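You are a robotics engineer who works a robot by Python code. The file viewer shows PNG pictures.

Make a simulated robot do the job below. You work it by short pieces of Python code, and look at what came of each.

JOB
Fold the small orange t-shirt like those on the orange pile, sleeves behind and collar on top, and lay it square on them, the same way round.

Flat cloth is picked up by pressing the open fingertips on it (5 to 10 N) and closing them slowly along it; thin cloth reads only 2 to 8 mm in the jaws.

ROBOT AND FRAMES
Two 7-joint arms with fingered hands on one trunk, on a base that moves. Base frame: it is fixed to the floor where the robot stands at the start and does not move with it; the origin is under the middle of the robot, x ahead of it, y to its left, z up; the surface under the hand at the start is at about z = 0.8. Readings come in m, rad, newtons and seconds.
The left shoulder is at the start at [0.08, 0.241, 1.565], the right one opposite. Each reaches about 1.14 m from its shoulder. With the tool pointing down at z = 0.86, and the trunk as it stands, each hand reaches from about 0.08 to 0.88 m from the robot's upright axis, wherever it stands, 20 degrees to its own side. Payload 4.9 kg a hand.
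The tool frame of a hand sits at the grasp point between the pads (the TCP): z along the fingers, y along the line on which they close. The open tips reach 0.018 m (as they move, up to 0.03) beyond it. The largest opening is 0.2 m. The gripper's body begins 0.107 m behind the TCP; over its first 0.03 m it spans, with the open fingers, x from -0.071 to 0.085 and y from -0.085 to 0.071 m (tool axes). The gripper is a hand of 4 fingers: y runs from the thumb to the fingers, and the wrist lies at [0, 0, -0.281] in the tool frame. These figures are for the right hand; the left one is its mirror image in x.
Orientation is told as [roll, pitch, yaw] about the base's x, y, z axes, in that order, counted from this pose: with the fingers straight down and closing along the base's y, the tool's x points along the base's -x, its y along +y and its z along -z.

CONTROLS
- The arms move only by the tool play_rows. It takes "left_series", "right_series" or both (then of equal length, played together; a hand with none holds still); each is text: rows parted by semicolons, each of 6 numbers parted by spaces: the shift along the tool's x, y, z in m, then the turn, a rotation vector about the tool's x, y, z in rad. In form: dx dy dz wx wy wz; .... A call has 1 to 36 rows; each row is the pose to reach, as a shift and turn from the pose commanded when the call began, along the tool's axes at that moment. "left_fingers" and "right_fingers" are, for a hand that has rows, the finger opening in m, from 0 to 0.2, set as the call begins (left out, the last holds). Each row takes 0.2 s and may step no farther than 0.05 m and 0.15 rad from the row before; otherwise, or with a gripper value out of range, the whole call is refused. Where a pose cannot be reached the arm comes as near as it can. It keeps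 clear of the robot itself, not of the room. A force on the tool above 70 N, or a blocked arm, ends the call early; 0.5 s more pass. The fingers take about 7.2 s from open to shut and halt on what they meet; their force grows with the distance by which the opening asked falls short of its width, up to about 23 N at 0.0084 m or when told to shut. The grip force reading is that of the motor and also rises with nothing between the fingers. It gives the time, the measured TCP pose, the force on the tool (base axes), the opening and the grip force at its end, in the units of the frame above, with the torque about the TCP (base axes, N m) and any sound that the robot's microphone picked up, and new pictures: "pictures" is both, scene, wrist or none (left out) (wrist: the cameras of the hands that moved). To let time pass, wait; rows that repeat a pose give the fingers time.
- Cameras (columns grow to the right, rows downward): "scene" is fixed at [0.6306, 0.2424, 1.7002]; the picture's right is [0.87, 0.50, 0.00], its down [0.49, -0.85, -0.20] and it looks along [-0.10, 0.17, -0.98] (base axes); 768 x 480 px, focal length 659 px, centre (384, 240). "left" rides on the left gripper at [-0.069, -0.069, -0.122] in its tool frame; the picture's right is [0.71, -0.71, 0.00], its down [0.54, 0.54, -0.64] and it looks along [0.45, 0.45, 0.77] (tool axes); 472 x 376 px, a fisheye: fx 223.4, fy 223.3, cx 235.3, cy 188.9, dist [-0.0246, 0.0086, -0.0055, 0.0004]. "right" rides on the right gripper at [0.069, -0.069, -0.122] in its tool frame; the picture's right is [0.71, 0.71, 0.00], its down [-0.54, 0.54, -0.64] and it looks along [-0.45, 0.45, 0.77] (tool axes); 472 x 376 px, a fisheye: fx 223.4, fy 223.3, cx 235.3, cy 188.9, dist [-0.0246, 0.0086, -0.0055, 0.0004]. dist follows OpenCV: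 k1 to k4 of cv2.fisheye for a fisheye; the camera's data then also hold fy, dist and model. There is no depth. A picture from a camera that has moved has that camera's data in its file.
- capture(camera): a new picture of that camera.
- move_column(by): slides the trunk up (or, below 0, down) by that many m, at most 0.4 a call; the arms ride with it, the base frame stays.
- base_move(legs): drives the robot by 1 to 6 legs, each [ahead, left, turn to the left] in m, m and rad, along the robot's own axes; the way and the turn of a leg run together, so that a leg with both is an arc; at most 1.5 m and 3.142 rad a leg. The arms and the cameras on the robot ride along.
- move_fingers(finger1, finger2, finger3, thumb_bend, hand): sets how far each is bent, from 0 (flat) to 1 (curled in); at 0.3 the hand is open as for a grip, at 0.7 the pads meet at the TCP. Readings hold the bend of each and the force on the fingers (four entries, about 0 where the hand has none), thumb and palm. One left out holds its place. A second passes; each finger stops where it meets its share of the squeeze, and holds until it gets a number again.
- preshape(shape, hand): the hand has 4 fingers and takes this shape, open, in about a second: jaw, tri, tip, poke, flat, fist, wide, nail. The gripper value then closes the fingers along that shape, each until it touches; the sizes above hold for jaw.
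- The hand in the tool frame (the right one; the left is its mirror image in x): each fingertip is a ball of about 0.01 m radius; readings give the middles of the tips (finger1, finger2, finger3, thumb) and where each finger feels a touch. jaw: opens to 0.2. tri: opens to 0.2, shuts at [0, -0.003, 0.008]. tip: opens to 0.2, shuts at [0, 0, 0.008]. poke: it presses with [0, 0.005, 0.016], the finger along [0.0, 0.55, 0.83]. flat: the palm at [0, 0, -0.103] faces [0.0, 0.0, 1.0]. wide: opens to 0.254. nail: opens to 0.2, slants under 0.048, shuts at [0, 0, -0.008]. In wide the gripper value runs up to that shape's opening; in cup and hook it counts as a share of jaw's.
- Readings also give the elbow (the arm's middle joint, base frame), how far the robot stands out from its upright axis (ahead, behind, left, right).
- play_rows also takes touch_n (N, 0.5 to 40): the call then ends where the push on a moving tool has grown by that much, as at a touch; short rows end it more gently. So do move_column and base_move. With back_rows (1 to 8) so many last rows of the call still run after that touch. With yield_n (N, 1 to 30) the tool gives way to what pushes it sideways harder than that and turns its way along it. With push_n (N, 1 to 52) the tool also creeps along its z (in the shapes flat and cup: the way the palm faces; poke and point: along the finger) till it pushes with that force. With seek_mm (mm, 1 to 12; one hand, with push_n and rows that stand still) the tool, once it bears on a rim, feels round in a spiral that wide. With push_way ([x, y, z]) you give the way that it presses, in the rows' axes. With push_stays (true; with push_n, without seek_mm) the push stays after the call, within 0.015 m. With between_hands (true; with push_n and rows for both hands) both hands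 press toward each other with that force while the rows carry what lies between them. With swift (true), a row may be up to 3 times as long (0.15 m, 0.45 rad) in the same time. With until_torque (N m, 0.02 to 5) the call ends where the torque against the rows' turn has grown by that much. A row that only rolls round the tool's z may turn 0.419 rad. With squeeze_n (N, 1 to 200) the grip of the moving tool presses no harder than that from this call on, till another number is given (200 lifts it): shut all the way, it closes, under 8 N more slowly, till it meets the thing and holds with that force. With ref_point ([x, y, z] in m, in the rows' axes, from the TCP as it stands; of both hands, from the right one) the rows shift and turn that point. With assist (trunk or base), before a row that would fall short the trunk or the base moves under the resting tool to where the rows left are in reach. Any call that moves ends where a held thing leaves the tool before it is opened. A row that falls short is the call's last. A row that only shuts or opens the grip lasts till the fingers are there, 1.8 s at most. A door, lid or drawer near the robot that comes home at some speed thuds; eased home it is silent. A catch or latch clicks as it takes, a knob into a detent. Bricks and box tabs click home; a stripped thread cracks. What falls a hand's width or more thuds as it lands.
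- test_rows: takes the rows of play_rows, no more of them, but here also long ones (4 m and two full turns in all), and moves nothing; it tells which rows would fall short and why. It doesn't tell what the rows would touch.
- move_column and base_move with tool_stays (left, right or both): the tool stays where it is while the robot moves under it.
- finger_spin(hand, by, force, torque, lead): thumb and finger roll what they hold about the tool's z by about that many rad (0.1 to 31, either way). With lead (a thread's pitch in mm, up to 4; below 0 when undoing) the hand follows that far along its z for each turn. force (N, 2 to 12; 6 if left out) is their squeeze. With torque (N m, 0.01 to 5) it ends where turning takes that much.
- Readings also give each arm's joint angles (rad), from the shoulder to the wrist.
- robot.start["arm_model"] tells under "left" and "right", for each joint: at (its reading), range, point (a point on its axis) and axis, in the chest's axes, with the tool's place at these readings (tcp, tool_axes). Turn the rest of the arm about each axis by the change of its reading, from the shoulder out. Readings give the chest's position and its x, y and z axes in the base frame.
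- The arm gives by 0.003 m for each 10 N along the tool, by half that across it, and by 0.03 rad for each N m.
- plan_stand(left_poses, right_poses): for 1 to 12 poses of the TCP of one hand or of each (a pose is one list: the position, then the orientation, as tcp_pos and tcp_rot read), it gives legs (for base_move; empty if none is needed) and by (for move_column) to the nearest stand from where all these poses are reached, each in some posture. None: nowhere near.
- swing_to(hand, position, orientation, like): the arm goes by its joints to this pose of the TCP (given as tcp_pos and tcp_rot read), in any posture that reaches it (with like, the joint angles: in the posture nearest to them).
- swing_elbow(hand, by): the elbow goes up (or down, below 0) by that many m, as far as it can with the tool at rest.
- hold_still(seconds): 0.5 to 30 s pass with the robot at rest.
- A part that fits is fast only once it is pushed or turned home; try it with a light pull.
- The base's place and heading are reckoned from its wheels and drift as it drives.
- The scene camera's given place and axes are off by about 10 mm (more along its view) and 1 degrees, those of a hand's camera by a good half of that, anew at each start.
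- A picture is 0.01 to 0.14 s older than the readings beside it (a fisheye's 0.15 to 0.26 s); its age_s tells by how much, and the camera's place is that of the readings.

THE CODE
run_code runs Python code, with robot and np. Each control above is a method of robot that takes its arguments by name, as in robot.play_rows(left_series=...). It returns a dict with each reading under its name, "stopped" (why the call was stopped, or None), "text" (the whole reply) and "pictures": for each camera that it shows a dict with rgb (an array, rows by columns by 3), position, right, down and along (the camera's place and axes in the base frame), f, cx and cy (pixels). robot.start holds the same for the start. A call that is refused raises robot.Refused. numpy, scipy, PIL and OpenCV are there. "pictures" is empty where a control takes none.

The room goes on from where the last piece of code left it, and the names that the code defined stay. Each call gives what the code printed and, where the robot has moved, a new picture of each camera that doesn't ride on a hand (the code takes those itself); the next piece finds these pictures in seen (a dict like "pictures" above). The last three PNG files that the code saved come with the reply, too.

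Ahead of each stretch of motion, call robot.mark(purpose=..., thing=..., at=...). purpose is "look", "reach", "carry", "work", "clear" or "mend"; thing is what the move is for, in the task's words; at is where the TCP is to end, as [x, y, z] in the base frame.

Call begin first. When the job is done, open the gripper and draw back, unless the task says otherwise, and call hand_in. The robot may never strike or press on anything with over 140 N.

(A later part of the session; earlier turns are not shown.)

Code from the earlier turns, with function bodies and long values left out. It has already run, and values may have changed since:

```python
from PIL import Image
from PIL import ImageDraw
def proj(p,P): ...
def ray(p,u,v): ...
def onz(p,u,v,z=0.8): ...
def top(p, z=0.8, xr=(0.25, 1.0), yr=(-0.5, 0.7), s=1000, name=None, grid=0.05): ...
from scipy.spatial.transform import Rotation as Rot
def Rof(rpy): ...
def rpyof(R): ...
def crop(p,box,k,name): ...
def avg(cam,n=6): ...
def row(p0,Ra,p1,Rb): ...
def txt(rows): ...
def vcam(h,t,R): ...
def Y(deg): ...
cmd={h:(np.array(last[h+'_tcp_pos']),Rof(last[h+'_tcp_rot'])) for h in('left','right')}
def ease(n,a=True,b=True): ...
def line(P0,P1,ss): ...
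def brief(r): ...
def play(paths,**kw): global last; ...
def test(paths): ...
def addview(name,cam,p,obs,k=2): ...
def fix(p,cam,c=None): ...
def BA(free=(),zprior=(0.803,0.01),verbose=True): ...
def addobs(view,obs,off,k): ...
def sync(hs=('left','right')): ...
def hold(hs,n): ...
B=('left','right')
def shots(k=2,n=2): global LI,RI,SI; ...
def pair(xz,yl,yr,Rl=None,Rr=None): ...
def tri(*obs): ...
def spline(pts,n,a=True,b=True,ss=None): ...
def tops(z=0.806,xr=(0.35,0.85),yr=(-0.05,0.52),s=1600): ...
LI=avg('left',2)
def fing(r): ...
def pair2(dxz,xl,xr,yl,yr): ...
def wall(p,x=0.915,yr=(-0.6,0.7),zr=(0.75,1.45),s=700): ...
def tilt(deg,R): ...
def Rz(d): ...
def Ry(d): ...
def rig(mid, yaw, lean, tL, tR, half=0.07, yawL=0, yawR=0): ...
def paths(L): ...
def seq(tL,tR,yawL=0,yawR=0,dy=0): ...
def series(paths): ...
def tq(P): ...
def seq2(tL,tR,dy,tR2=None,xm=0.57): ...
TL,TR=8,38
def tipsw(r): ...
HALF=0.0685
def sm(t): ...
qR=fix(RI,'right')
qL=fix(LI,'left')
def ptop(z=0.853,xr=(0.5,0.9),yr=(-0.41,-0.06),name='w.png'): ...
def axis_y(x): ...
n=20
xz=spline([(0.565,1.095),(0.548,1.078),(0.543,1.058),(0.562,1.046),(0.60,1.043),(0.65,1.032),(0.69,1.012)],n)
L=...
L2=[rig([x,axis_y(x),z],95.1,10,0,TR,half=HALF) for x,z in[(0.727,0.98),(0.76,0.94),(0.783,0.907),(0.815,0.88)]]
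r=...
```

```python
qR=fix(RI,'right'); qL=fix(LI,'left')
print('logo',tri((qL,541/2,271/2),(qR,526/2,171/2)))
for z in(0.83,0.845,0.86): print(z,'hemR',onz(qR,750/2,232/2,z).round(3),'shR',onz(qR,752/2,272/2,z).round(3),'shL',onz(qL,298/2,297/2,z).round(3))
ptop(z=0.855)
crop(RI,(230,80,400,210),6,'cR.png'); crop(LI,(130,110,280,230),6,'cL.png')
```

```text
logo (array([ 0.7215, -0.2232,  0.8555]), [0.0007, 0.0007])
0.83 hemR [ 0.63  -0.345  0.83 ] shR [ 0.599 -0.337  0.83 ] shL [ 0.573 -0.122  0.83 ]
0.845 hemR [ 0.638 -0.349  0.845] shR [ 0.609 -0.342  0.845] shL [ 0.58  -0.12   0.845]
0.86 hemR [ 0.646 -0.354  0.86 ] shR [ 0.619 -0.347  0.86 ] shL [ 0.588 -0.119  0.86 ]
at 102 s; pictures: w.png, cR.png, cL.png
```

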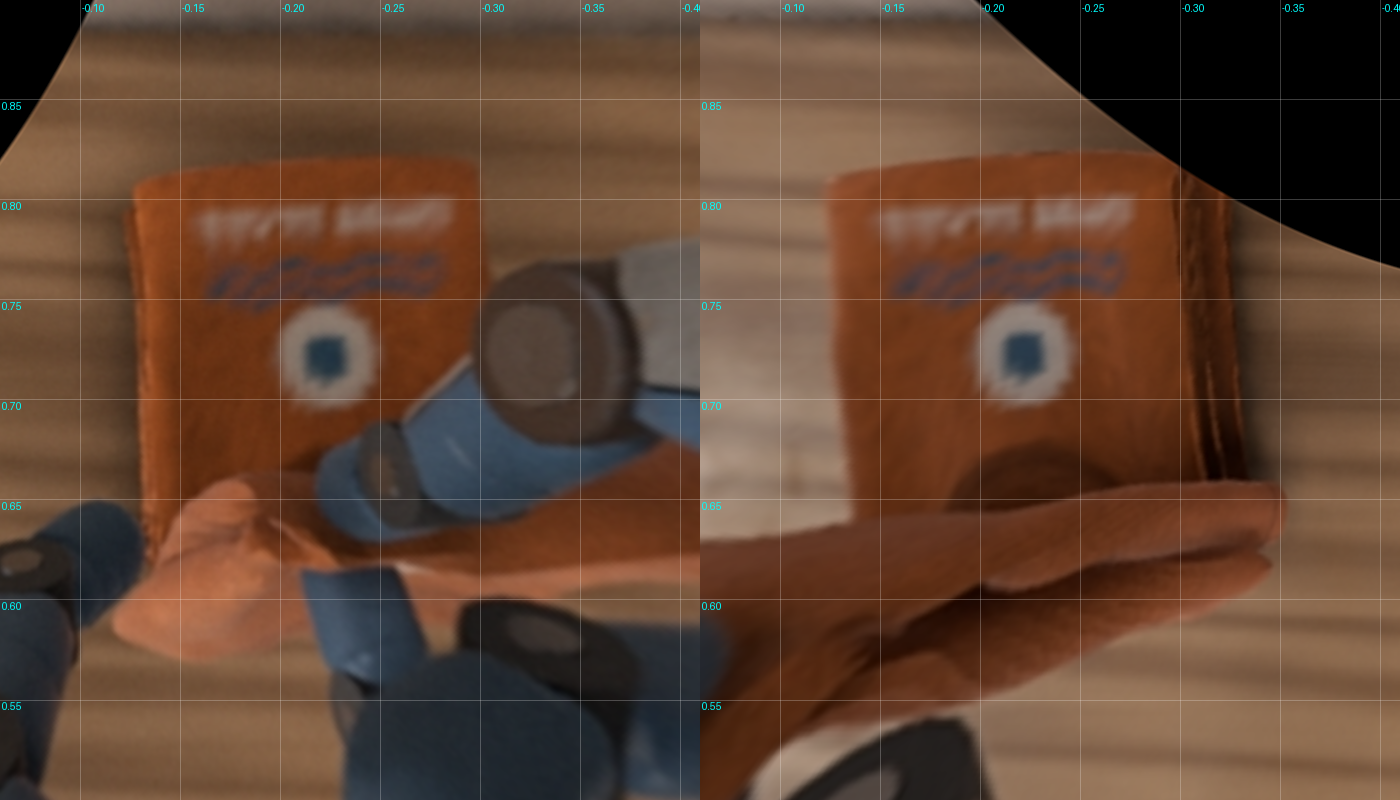

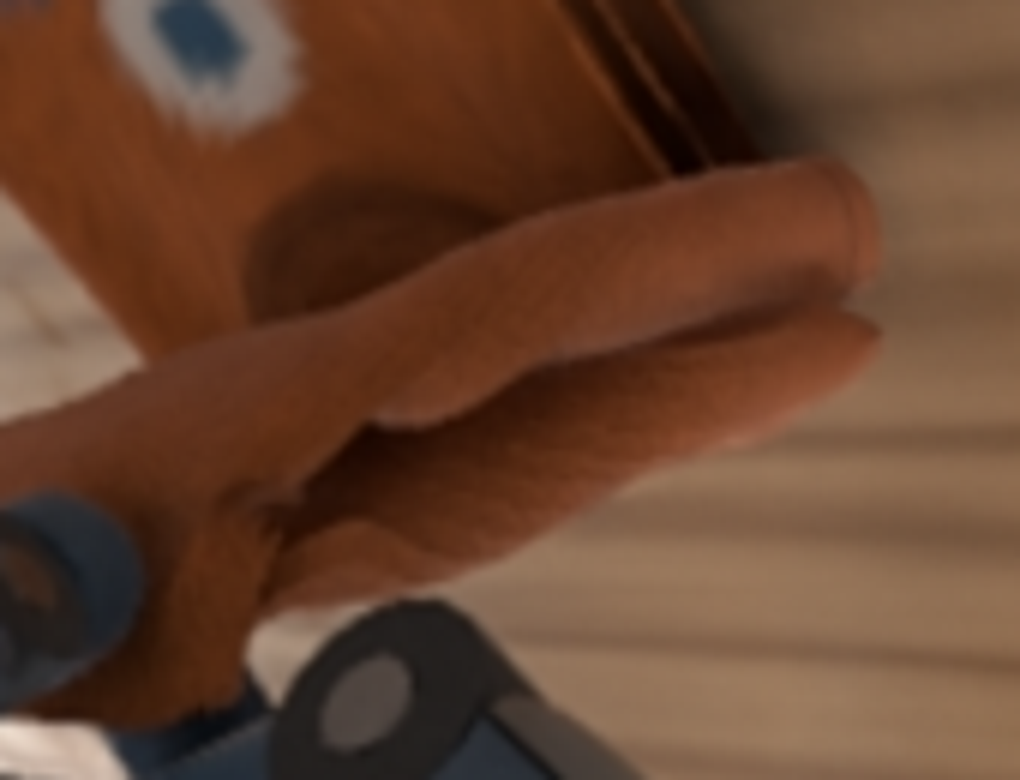

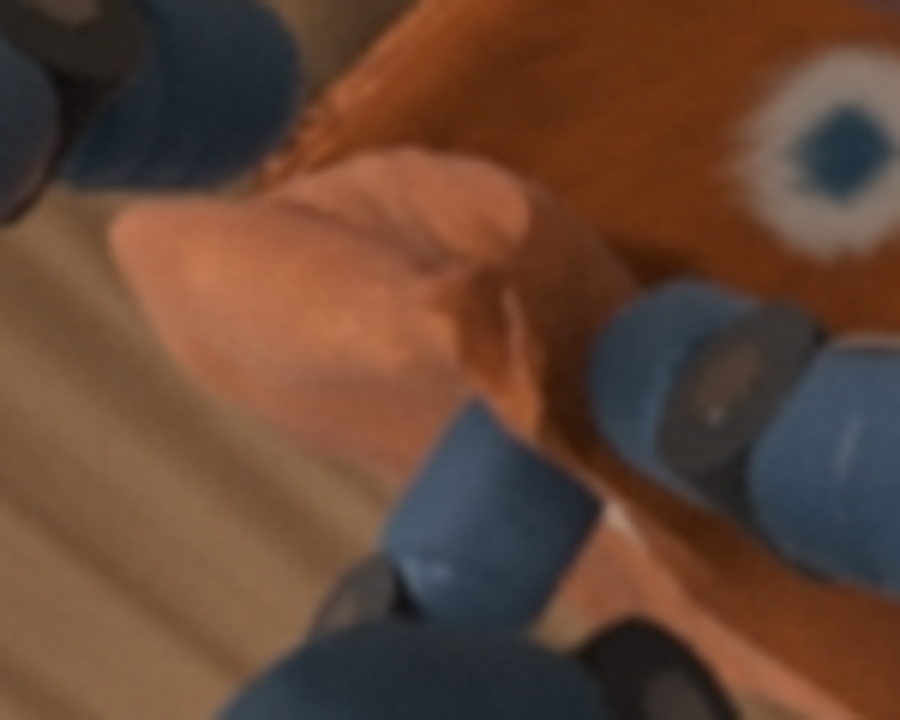

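```python
n=16
xz=spline([(0.69,1.012),(0.727,0.982),(0.76,0.944),(0.784,0.912),(0.801,0.890)],n)
L=[rig([x,axis_y(x)+0.002*(i+1)/n,z],95.1,10,0,TR,half=HALF) for i,(x,z) in enumerate(xz)]
if tq(paths(L)):
    r=play(paths(L)); tipsw(r); shots(n=4); ptop(z=0.87)
```

```text
['every row is in reach']
t 106.1 stopped: None
  left [0.7938, -0.1467, 0.8982] [-10.    0.4  94.9] F [1.2, -2.0, 2.0] open 0.0451 grip 0.1 ff [0.0, 0.0, 0.1, 0.0, 0.0, 0.1]
  right [0.808, -0.2876, 0.897] [-12.9 -37.4 102.4] F [0.1, -0.1, 0.5] open 0.0525 grip 0.0 ff [0.0, 0.0, 0.0, 0.0, 0.1, 0.0]
  > left joints allow a turn about the tool's z of: [6.109, -0.349]
  > right joints allow a turn about the tool's z of: [3.491, -2.793]
  wall 40.8
left [[0.7904, -0.0882, 0.89], [0.7822, -0.1446, 0.8875], [0.7822, -0.1211, 0.954], [0.803, -0.1462, 0.8927]]
right [[0.7986, -0.3034, 0.9571], [0.7931, -0.2808, 0.8882], [0.7975, -0.2322, 0.9298], [0.8132, -0.2842, 0.8942]]
at 106 s; pictures: scene, cR.png, cL.png, w.png
```

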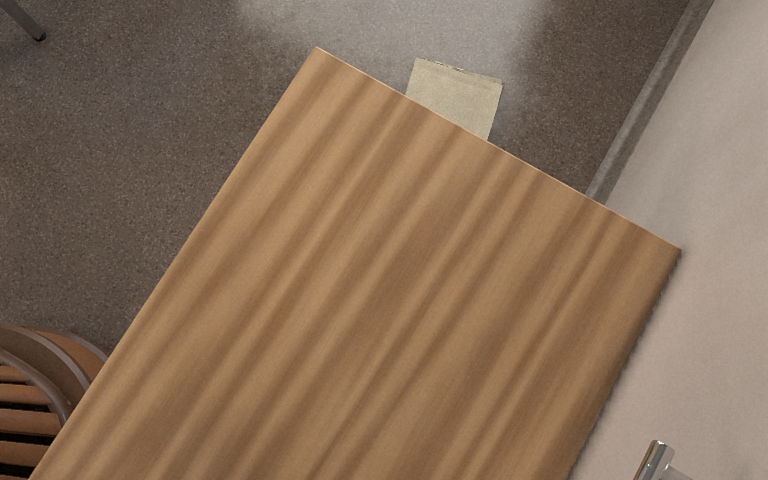

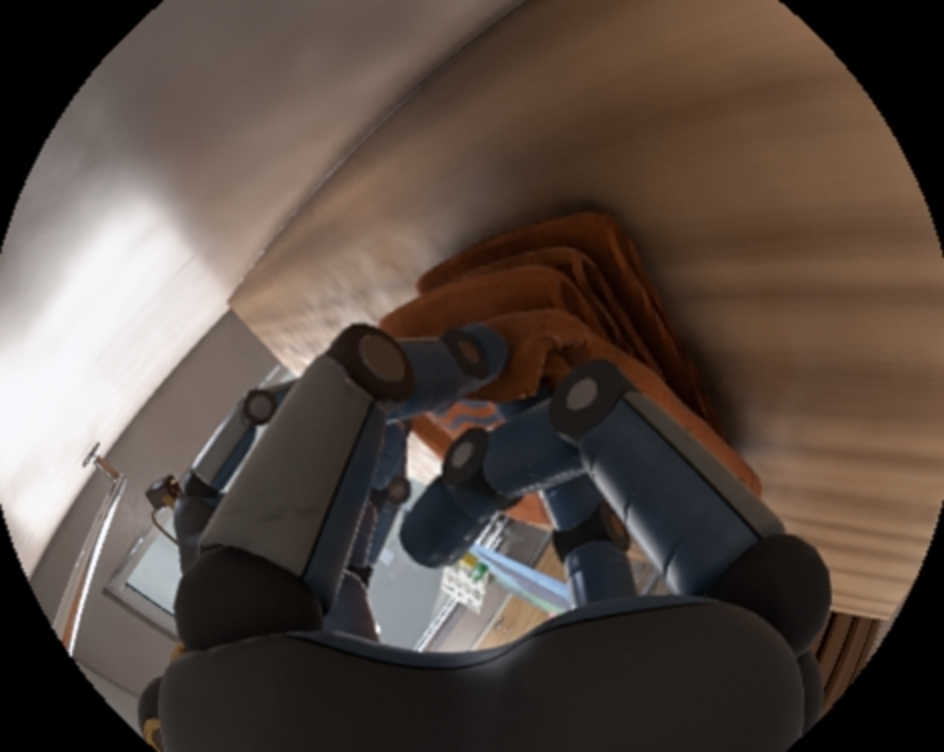

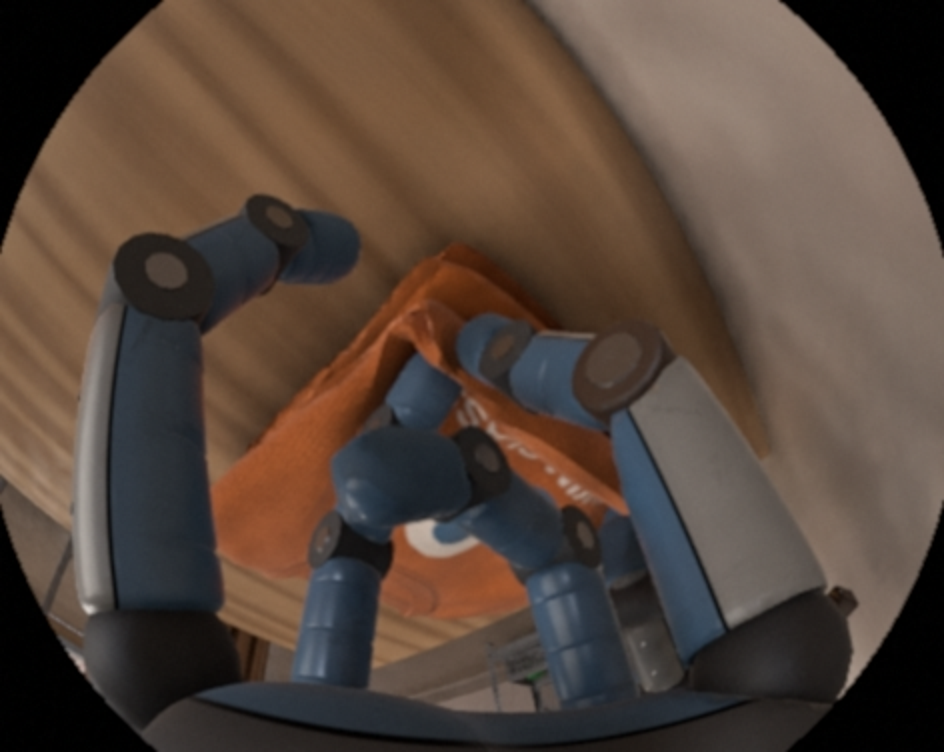

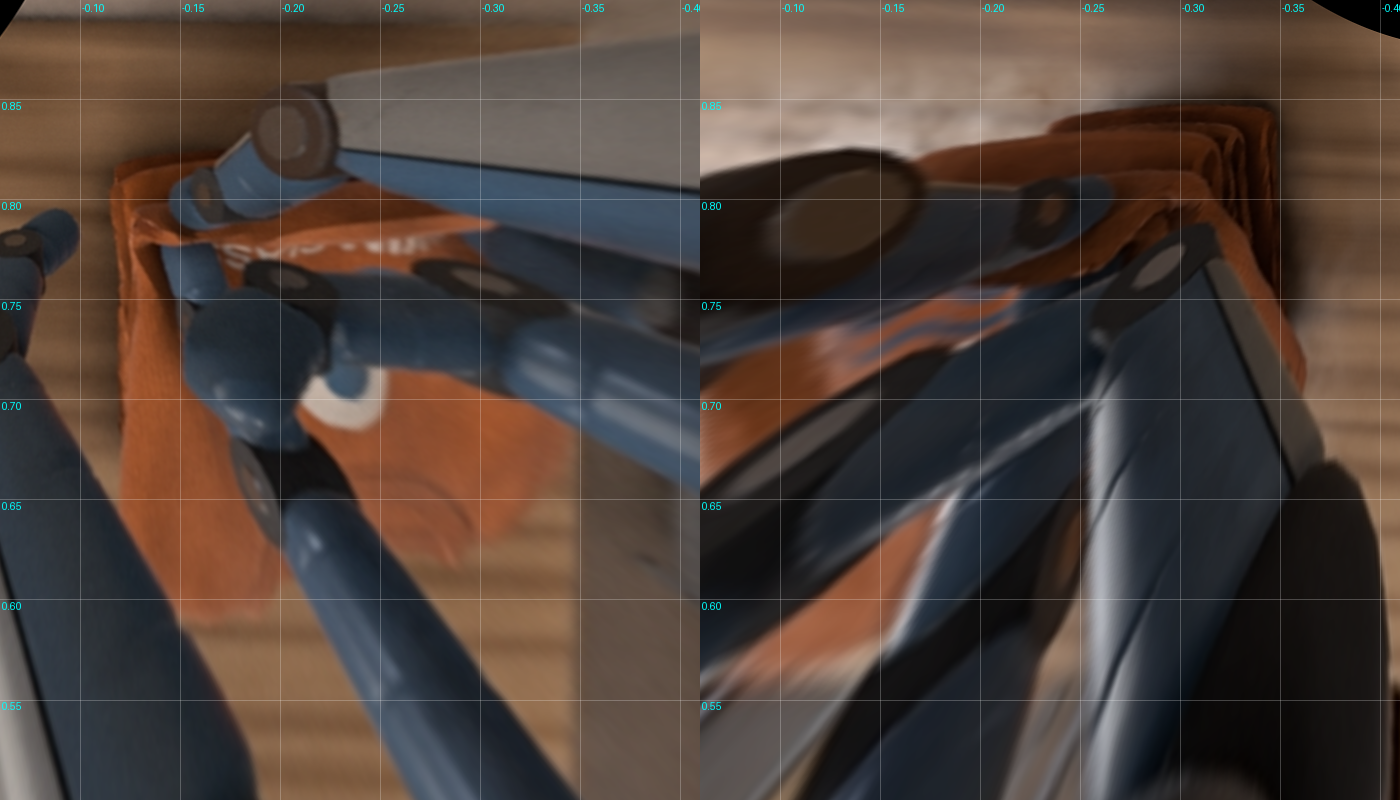

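```python
G=rig([0.804,axis_y(0.804)+0.003,0.885],95.1,10,0,TR,half=HALF)
r=play({h:line(cmd[h],G[h],ease(3)) for h in B})
robot.mark(purpose='clear',thing='small orange t-shirt',at=[0.78,-0.14,0.97])
r=robot.move_fingers(finger2=0.665,thumb_bend=0.57,hand='left')
r=robot.move_fingers(finger2=0.66,thumb_bend=0.57,hand='right'); last=r; fing(r); tipsw(r)
n=10
xz=spline([(0.804,0.885),(0.811,0.898),(0.812,0.92),(0.80,0.95),(0.785,0.965)],n)
L=[rig([x,axis_y(x)+0.003,z],95.1,10+8*(i+1)/n,0,TR,half=HALF) for i,(x,z) in enumerate(xz)]
if tq(paths(L)):
    r=play(paths(L)); tipsw(r); shots(n=4); ptop(z=0.875)
```

```text
t 107.1 stopped: None
  left [0.7965, -0.146, 0.8937] [-9.9  0.4 94.8] F [-0.2, -2.2, 3.5] open 0.0451 grip 0.1 ff [0.0, 0.0, 0.0, 0.1, 0.1, 0.0]
  right [0.8105, -0.2863, 0.893] [-13.  -37.4 102.5] F [0.3, -1.0, 2.2] open 0.0529 grip 0.1 ff [0.1, 0.1, 0.0, 0.0, 0.0, 0.0]
  > left joints allow a turn about the tool's z of: [6.109, -0.349]
  > right joints allow a turn about the tool's z of: [3.491, -2.793]
  wall 12.3
[0.5, 0.67, 1.0, 0.56] [[-0.0586, -0.0002, 0.0079], [0.0007, 0.0183, 0.0072], [-0.0261, -0.0005, -0.0568], [-0.0003, -0.0446, 0.0087]] 
 [1.0, 0.66, 0.48, 0.57] [[-0.0259, -0.0002, -0.0573], [0.0, 0.0194, 0.0075], [-0.0647, 0.0002, 0.0084], [-0.0003, -0.0428, 0.0081]]
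left [[0.7939, -0.0871, 0.885], [0.7806, -0.1478, 0.8829], [0.7858, -0.12, 0.949], [0.8425, -0.1415, 0.8924]]
right [[0.8016, -0.3021, 0.9529], [0.7928, -0.2831, 0.8835], [0.8005, -0.2309, 0.9256], [0.8538, -0.2777, 0.8944]]
['every row is in reach']
t 113.0 stopped: None
  left [0.7763, -0.1468, 0.9727] [-17.9   0.2  94.8] F [1.8, -0.6, 1.1] open 0.0596 grip 0.2 ff [0.0, 0.0, 0.1, 0.0, 0.0, 0.0]
  right [0.7906, -0.2882, 0.9727] [-22.7 -35.7 108.6] F [0.9, -3.2, -1.2] open 0.0684 grip 0.0 ff [0.0, 0.1, 0.0, 0.0, 0.0, 0.1]
  > left joints allow a turn about the tool's z of: [6.109, -1.047]
  > right joints allow a turn about the tool's z of: [3.84, -3.142]
  wall 16.7
left [[0.774, -0.0882, 0.965], [0.7602, -0.1486, 0.9598], [0.7572, -0.122, 1.0268], [0.8212, -0.1427, 0.9781]]
right [[0.773, -0.3045, 1.0308], [0.7729, -0.285, 0.9603], [0.7753, -0.2331, 1.0041], [0.8344, -0.2794, 0.9805]]
at 113 s; pictures: scene, cR.png, cL.png, w.png
```

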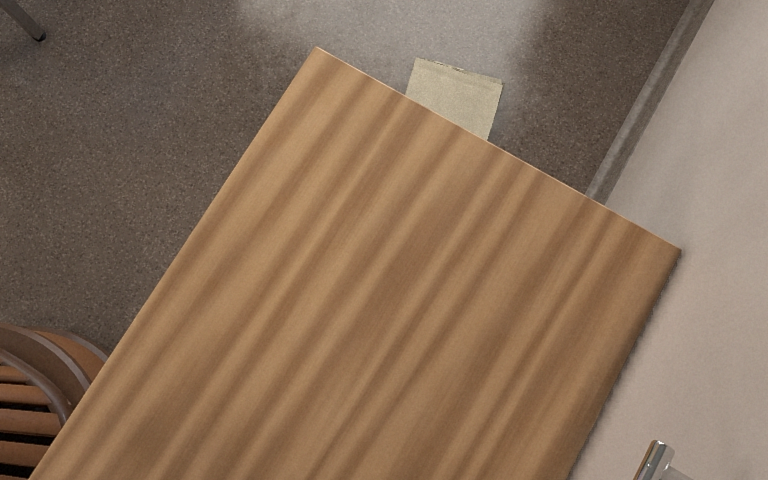

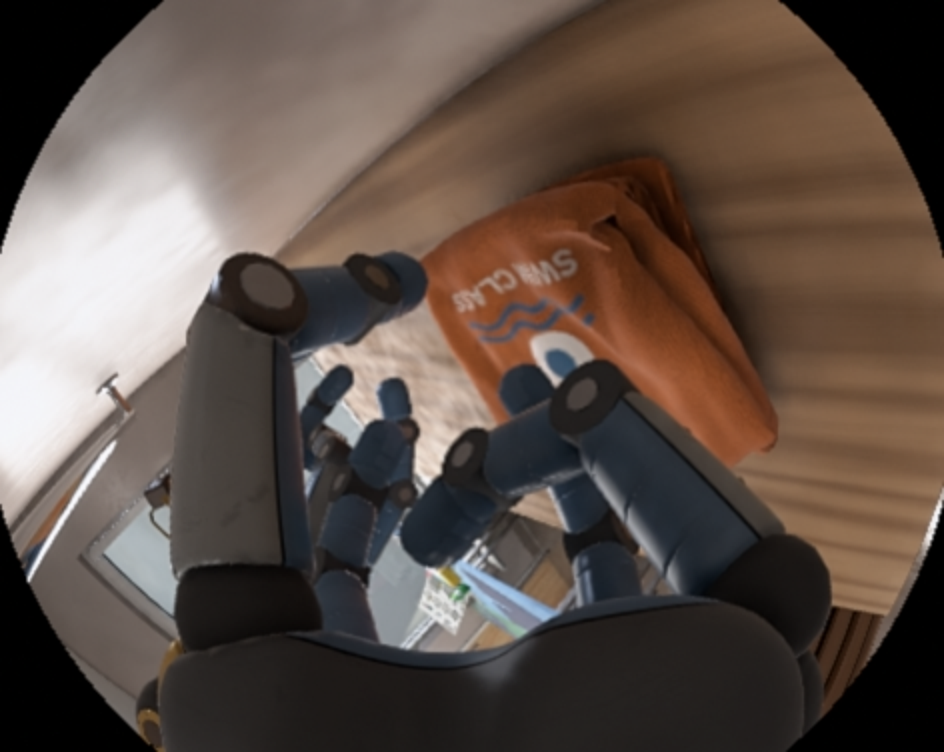

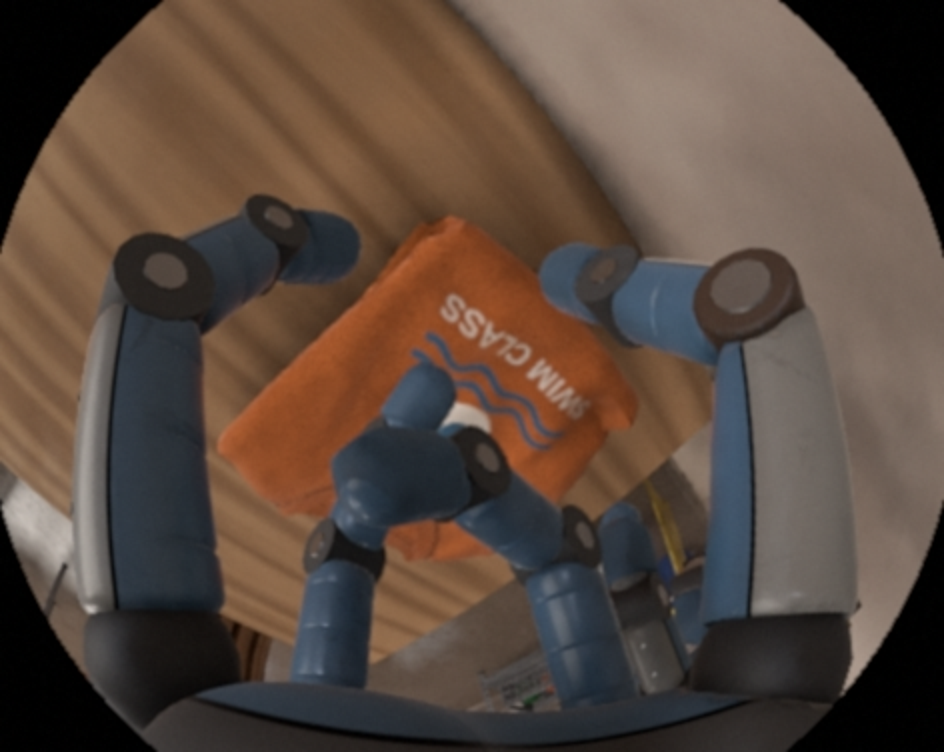

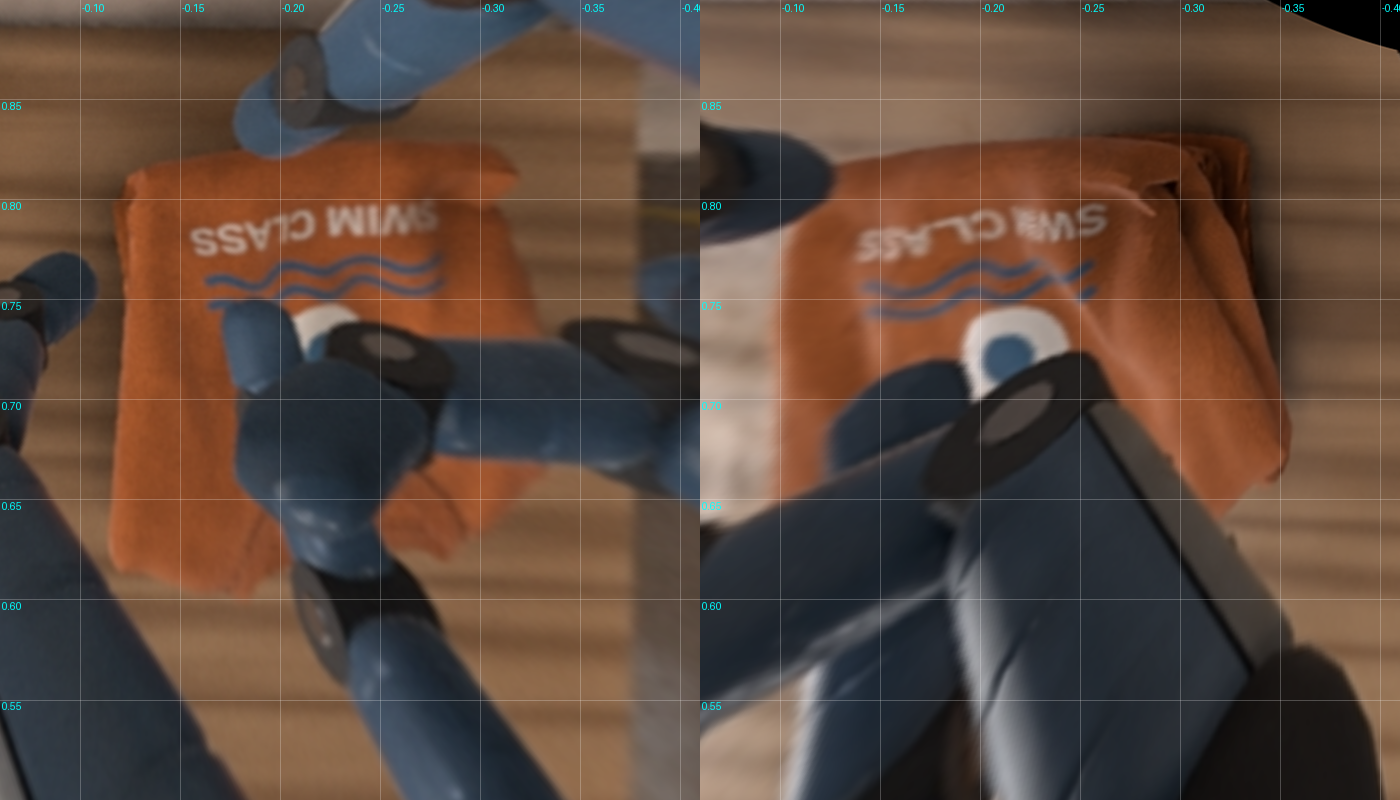

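```python
n=20
GL=(np.array([0.58,-0.10,1.09]),Rz(95)@Rot.from_euler('x',-np.radians(10)).as_matrix()@Y(0)); GR=(np.array([0.60,-0.35,1.07]),tilt(20,Y(-5)))
for h,G_ in(('left',GL),('right',GR)):
    print(h,proj(vcam(h,*G_),np.array([[0.6,-0.13,0.87],[0.6,-0.33,0.87],[0.82,-0.3,0.87],[0.82,-0.12,0.87]])).round().tolist())
P={'left':line(cmd['left'],GL,ease(n)),'right':line(cmd['right'],GR,ease(n))}
if tq(P):
    robot.mark(purpose='clear',thing='small orange t-shirt',at=[0.60,-0.35,1.07])
    r=play(P); shots(n=6); ptop(z=0.875); R8,L8=RI,LI
```

```text
left [[240.0, 117.0], [302.0, 190.0], [375.0, 117.0], [335.0, 39.0]]
right [[354.0, 158.0], [279.0, 77.0], [210.0, 156.0], [272.0, 198.0]]
['every row is in reach']
t 117.3 stopped: None
  left [0.5804, -0.1025, 1.0902] [-10.    0.1  94.6] F [1.7, -0.5, 0.7] open 0.0596 grip 0.1 ff [0.0, 0.1, 0.1, 0.0, 0.1, 0.0]
  right [0.5998, -0.352, 1.0705] [  1.8 -20.1  -5.4] F [1.1, -1.5, 0.6] open 0.0684 grip 0.1 ff [0.0, 0.1, 0.0, 0.0, 0.0, 0.1]
  > left joints allow a turn about the tool's z of: [5.76, -1.396]
  > right joints allow a turn about the tool's z of: [3.84, -3.665]
  wall 5.6
at 117 s; pictures: scene, cR.png, cL.png, w.png
```

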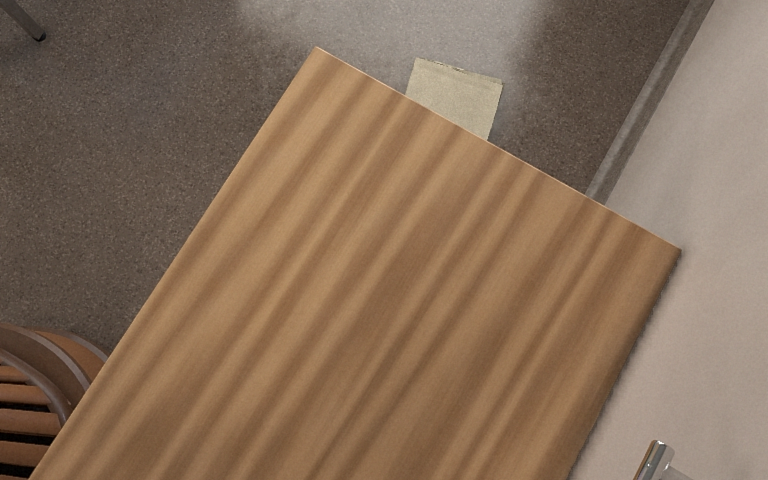

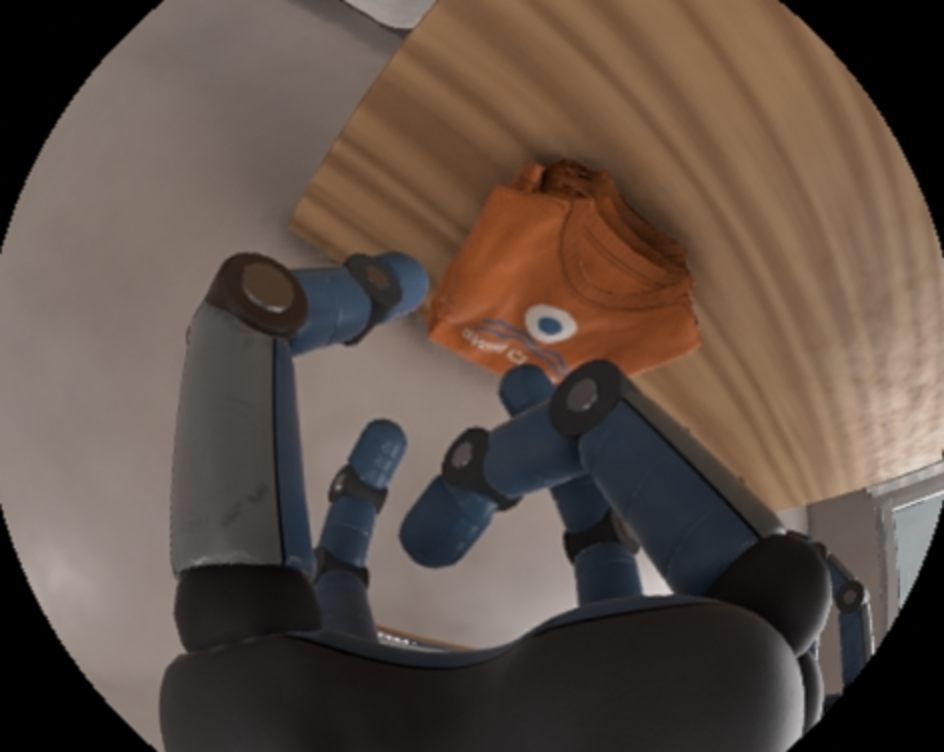

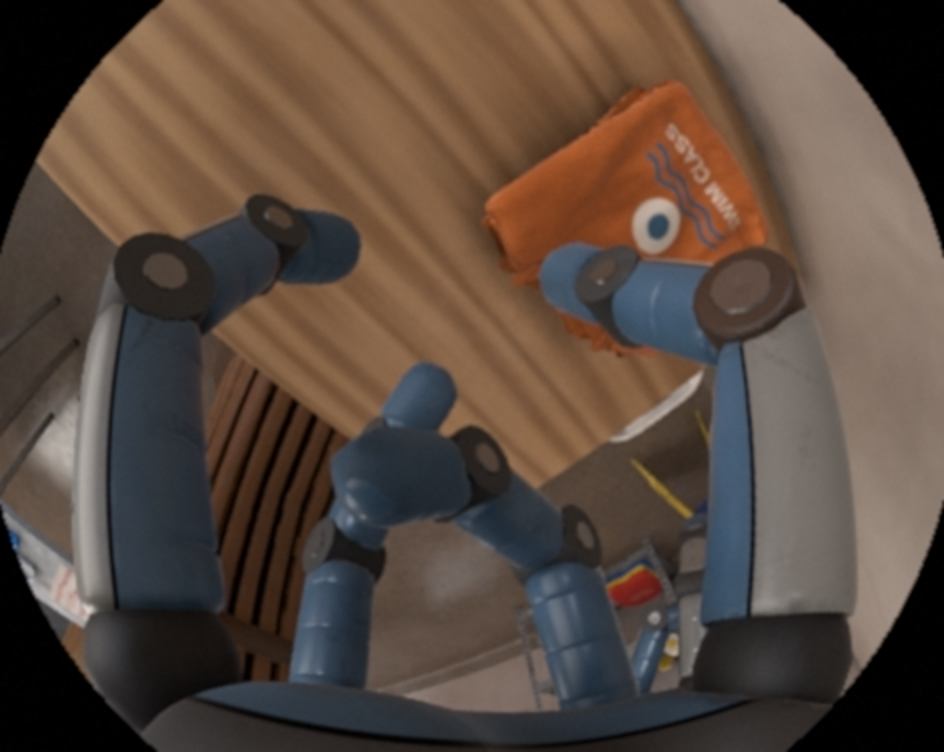

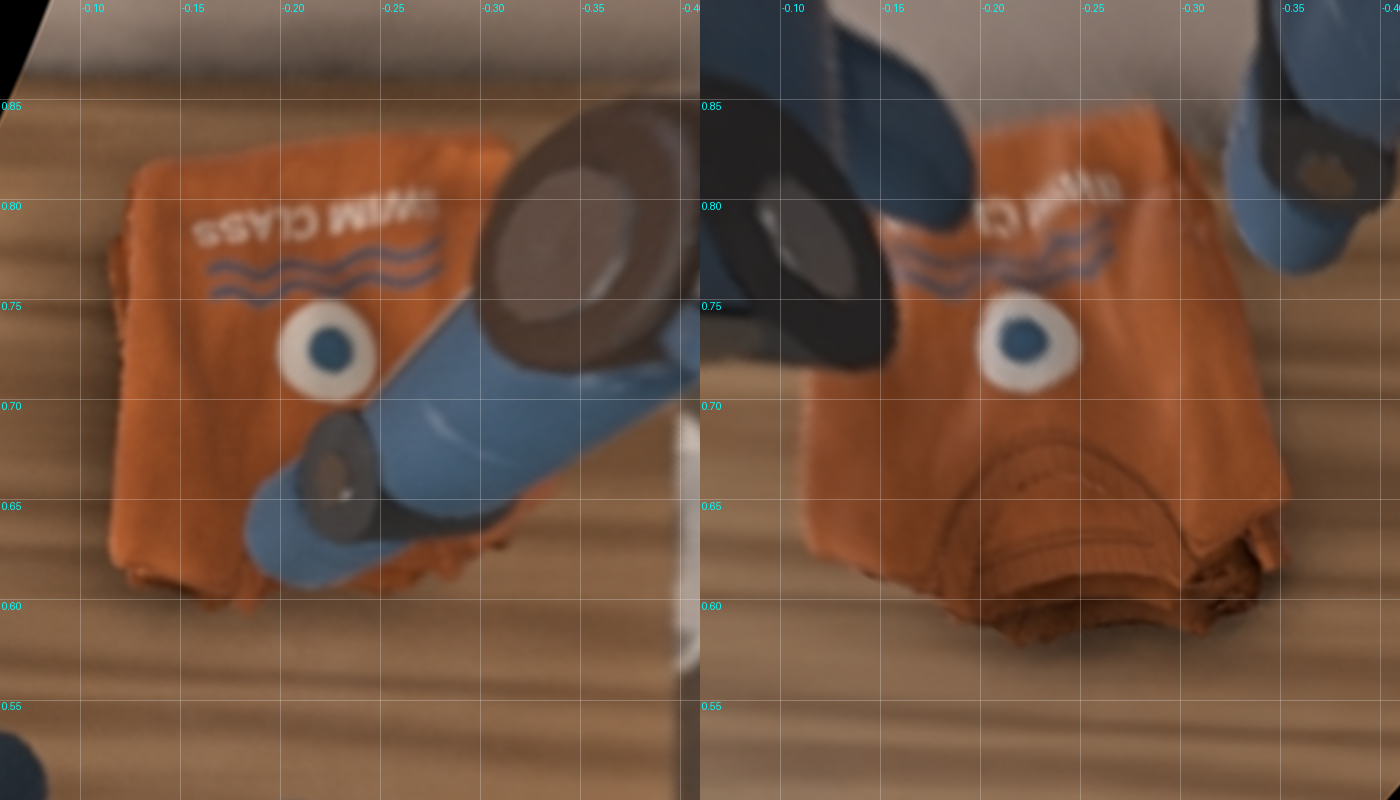

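```python
shots(n=12); R8,L8=RI,LI
def gam(p,g=0.75):
    q=dict(p); q['rgb']=(255*(p['rgb']/255.)**g).astype(np.uint8); return q
crop(gam(RI),(205,70,360,200),7,'cR.png'); crop(gam(LI),(230,30,395,190),6,'cL.png')
qR=fix(RI,'right'); qL=fix(LI,'left')
print('logo',tri((qL,657/2,226/2),(qR,551/2,325/2)))
print('shL',tri((qL,485/2,208/2),(qR,698/2,325/2)))
print('farR',tri((qL,765/2,232/2),(qR,428/2,335/2)))
```

```text
logo (array([ 0.7237, -0.2235,  0.8791]), [0.0005, 0.0005])
shL (array([ 0.6182, -0.1238,  0.8596]), [0.0017, 0.0017])
farR (array([ 0.8218, -0.2964,  0.8903]), [0.0016, 0.0016])
at 117 s; pictures: cR.png, cL.png
```

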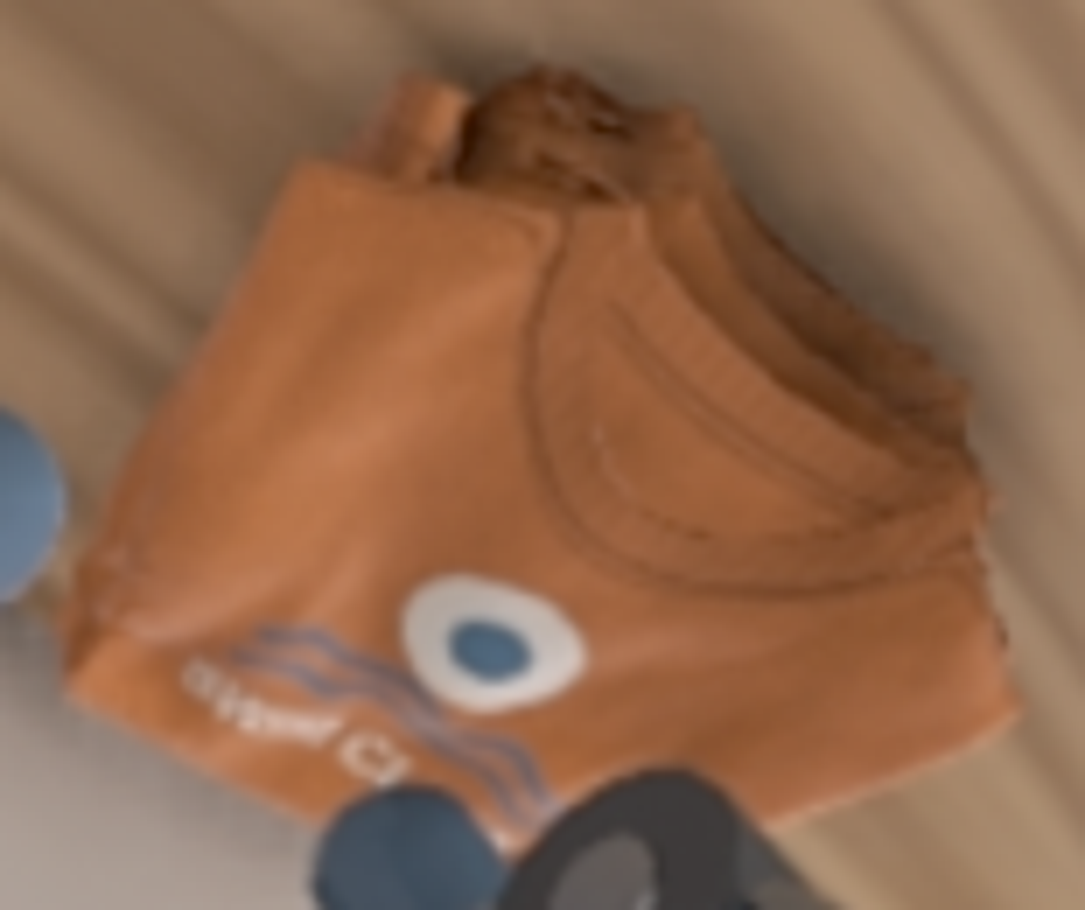

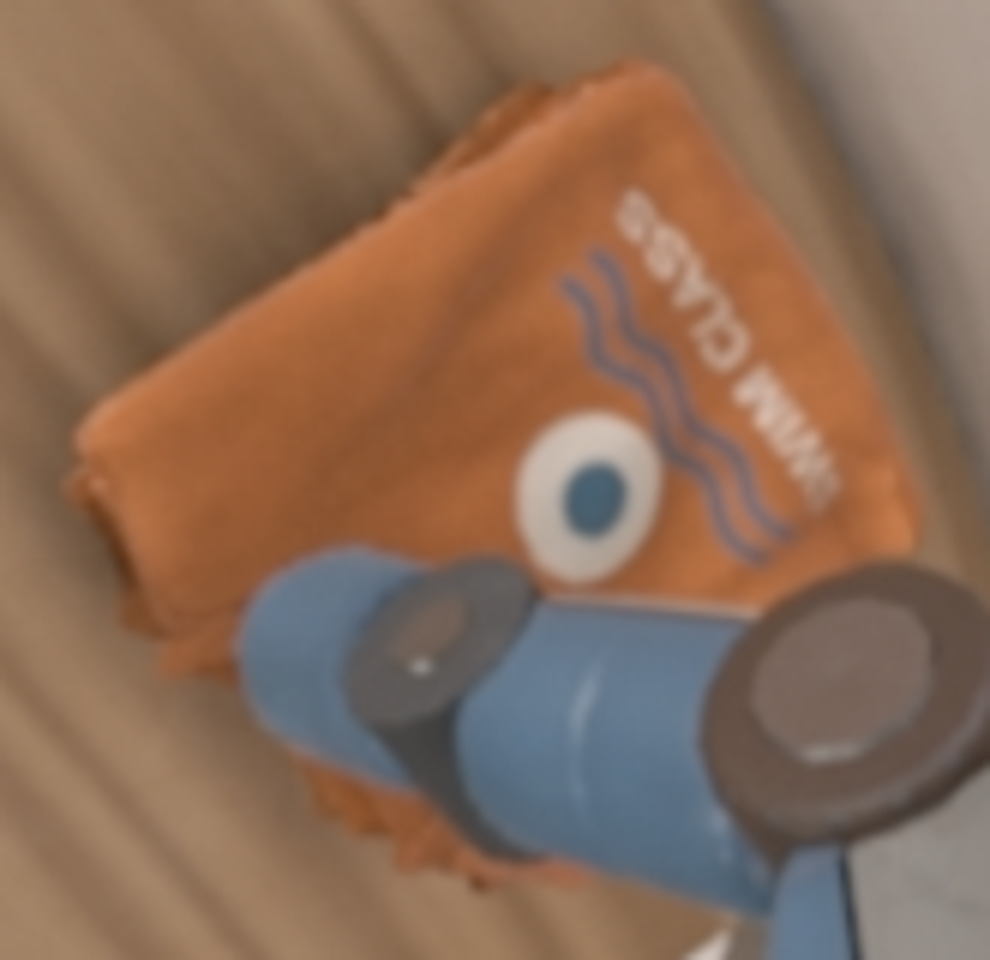

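```python
def zr_(x,y): return (205+x/7,70+y/7)
def zl_(x,y): return (230+x/6,30+y/6)
print('shR',tri((qL,*zl_(585,878)),(qR,*zr_(300,165))))
print('colR',tri((qL,*zl_(405,865)),(qR,*zr_(640,205))))
print('colL',tri((qL,*zl_(160,668)),(qR,*zr_(995,505))))
for nm,uv in(('shR',(300,165)),('hemR',(410,78)),('hemR2',(468,100)),('edge mid',(190,380)),('pile corner',(548,68))):
    print(nm,[onz(qR,*zr_(*uv),z).round(3).tolist() for z in(0.815,0.83,0.845,0.86,0.875)])
PO=np.array([[0.62,-0.138],[0.81,-0.126],[0.823,-0.297],[0.635,-0.318],[0.603,-0.277],[0.60,-0.183],[0.62,-0.138]])
def overlay(p,q,box,k,name,z=0.855):
    im=crop(gam(p),box,k,name); d=ImageDraw.Draw(im)
    pts=np.concatenate([np.linspace(a,b,10) for a,b in zip(PO[:-1],PO[1:])])
    uv=(proj(q,np.c_[pts,np.full(len(pts),z)])+0.0-np.array(box[:2]))*k
    d.line([tuple(v) for v in uv],fill=(0,255,255),width=1); im.save(name)
overlay(RI,qR,(205,70,360,200),7,'cR.png'); overlay(LI,qL,(230,30,395,190),6,'cL.png')
```

```text
shR (array([ 0.6605, -0.3508,  0.861 ]), [0.0004, 0.0004])
colR (array([ 0.6113, -0.2953,  0.8637]), [0.001, 0.001])
colL (array([ 0.5926, -0.1834,  0.8733]), [0.0015, 0.0015])
shR [[0.688, -0.34, 0.815], [0.679, -0.343, 0.83], [0.67, -0.347, 0.845], [0.662, -0.351, 0.86], [0.653, -0.354, 0.875]]
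hemR [[0.648, -0.338, 0.815], [0.641, -0.341, 0.83], [0.634, -0.345, 0.845], [0.627, -0.349, 0.86], [0.62, -0.353, 0.875]]
hemR2 [[0.642, -0.324, 0.815], [0.635, -0.328, 0.83], [0.628, -0.332, 0.845], [0.622, -0.337, 0.86], [0.615, -0.341, 0.875]]
edge mid [[0.768, -0.315, 0.815], [0.756, -0.32, 0.83], [0.743, -0.324, 0.845], [0.731, -0.329, 0.86], [0.719, -0.334, 0.875]]
pile corner [[0.62, -0.317, 0.815], [0.615, -0.322, 0.83], [0.609, -0.327, 0.845], [0.603, -0.331, 0.86], [0.597, -0.336, 0.875]]
at 117 s; pictures: cR.png, cL.png
```

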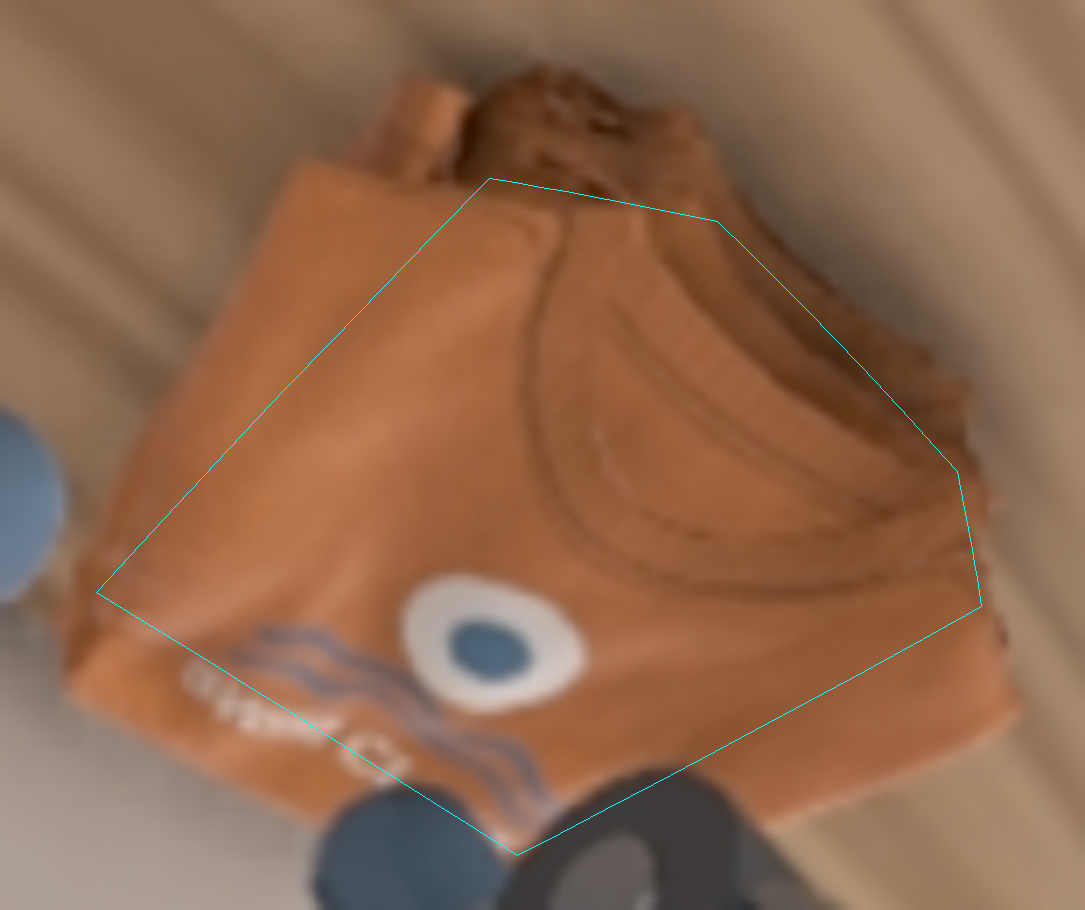

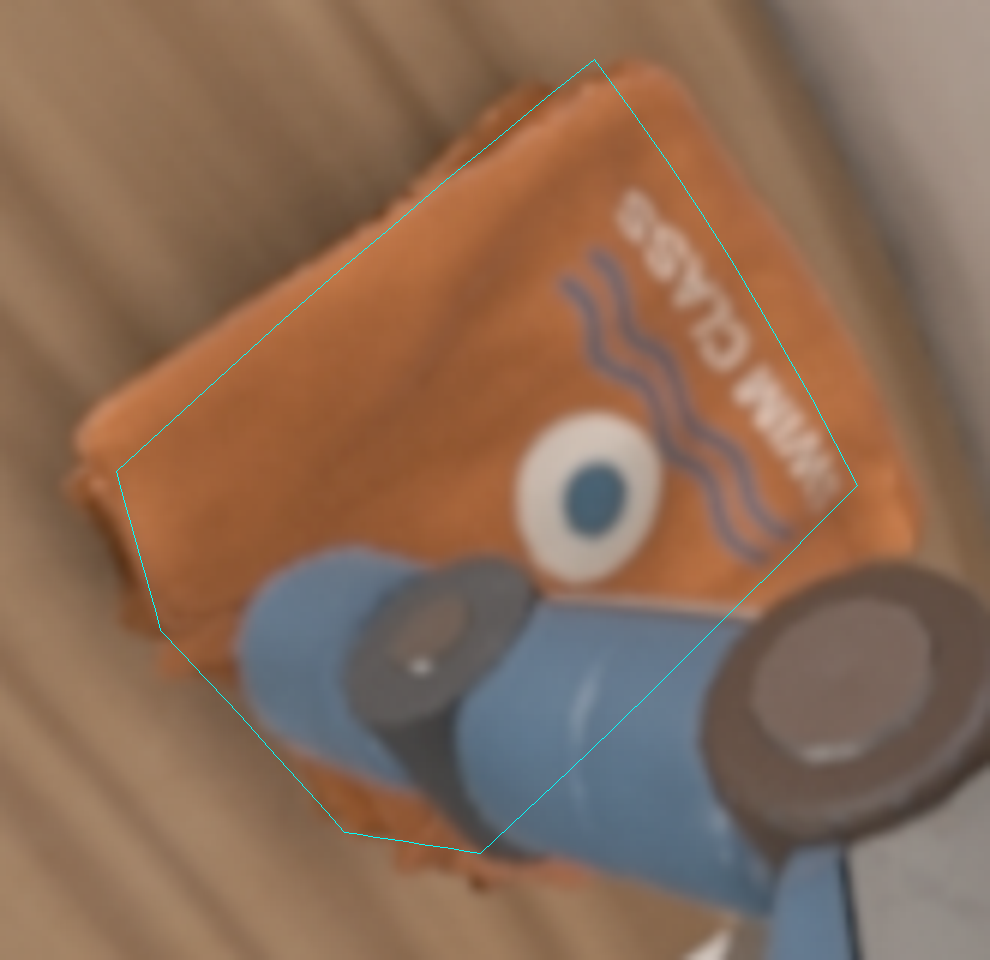

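```python
def outt(deg): return Rot.from_euler('x',np.radians(deg)).as_matrix()
RLs=Rz(5)@outt(-6)@Y(90); RRs=Rz(5)@outt(10)@Y(-90)
print(RLs[:,2],RRs[:,2])
ftL=np.array(last['left_fingertips'])[1]; ftR=np.array(last['right_fingertips'])[3]
def PL(y,z,x=0.642): return (np.array([x,y,z])-RLs@ftL,RLs)
def PR(y,z,x=0.665): return (np.array([x,y,z])-RRs@ftR,RRs)
n=24
def arc(h,G,via,n):
    pts=spline([cmd[h][0],via,G[0]],n,ss=ease(n)); rs=line(cmd[h],G,np.clip(ease(n)*1.15,0,1))
    return [(p,R[1]) for p,R in zip(pts,rs)]
GL=PL(-0.095,0.856); GR=PR(-0.382,0.835)
P={'left':arc('left',GL,GL[0]+[-0.015,0.008,0.08],n),'right':arc('right',GR,GR[0]+[-0.015,-0.008,0.10],n)}
print([ (P['right'][i][0].round(3).tolist()) for i in range(8,n,2)])
Pt={'left':P['left']+[PL(-0.135,0.867)],'right':P['right']+[PR(-0.31,0.868)]}
if tq(Pt):
    robot.mark(purpose='reach',thing='small orange t-shirt',at=GR[0].round(3).tolist())
    r=play(P); tipsw(r); shots(n=4)
```

```text
[ 0.00911026 -0.1041307  -0.9945219 ] [-0.01513444  0.17298739 -0.98480775]
[[0.654, -0.374, 1.013], [0.673, -0.381, 0.986], [0.689, -0.387, 0.956], [0.7, -0.388, 0.924], [0.705, -0.386, 0.895], [0.708, -0.383, 0.87], [0.709, -0.381, 0.853], [0.709, -0.38, 0.844]]
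['every row is in reach']
t 122.6 stopped: None
  left [0.6611, -0.0955, 0.8629] [ 0.1  6.1 94.7] F [0.3, -1.3, 1.4] open 0.0596 grip 0.0 ff [0.0, 0.0, 0.1, 0.0, 0.0, 0.0]
  right [0.7104, -0.382, 0.8437] [  0.2   9.9 -85.1] F [-0.6, -2.1, 1.1] open 0.0684 grip 0.1 ff [0.0, 0.1, 0.1, 0.0, 0.1, 0.0]
  > left joints allow a turn about the tool's z of: [5.934, -0.873]
  > right joints allow a turn about the tool's z of: [2.269, -3.665]
  wall 8.2
left [[0.6566, -0.0382, 0.8488], [0.6418, -0.0983, 0.8557], [0.6591, -0.0636, 0.9166], [0.7056, -0.0925, 0.8541]]
right [[0.713, -0.4173, 0.8957], [0.7306, -0.3787, 0.836], [0.716, -0.444, 0.8243], [0.6659, -0.3844, 0.8354]]
at 123 s; pictures: scene, cR.png, cL.png
```

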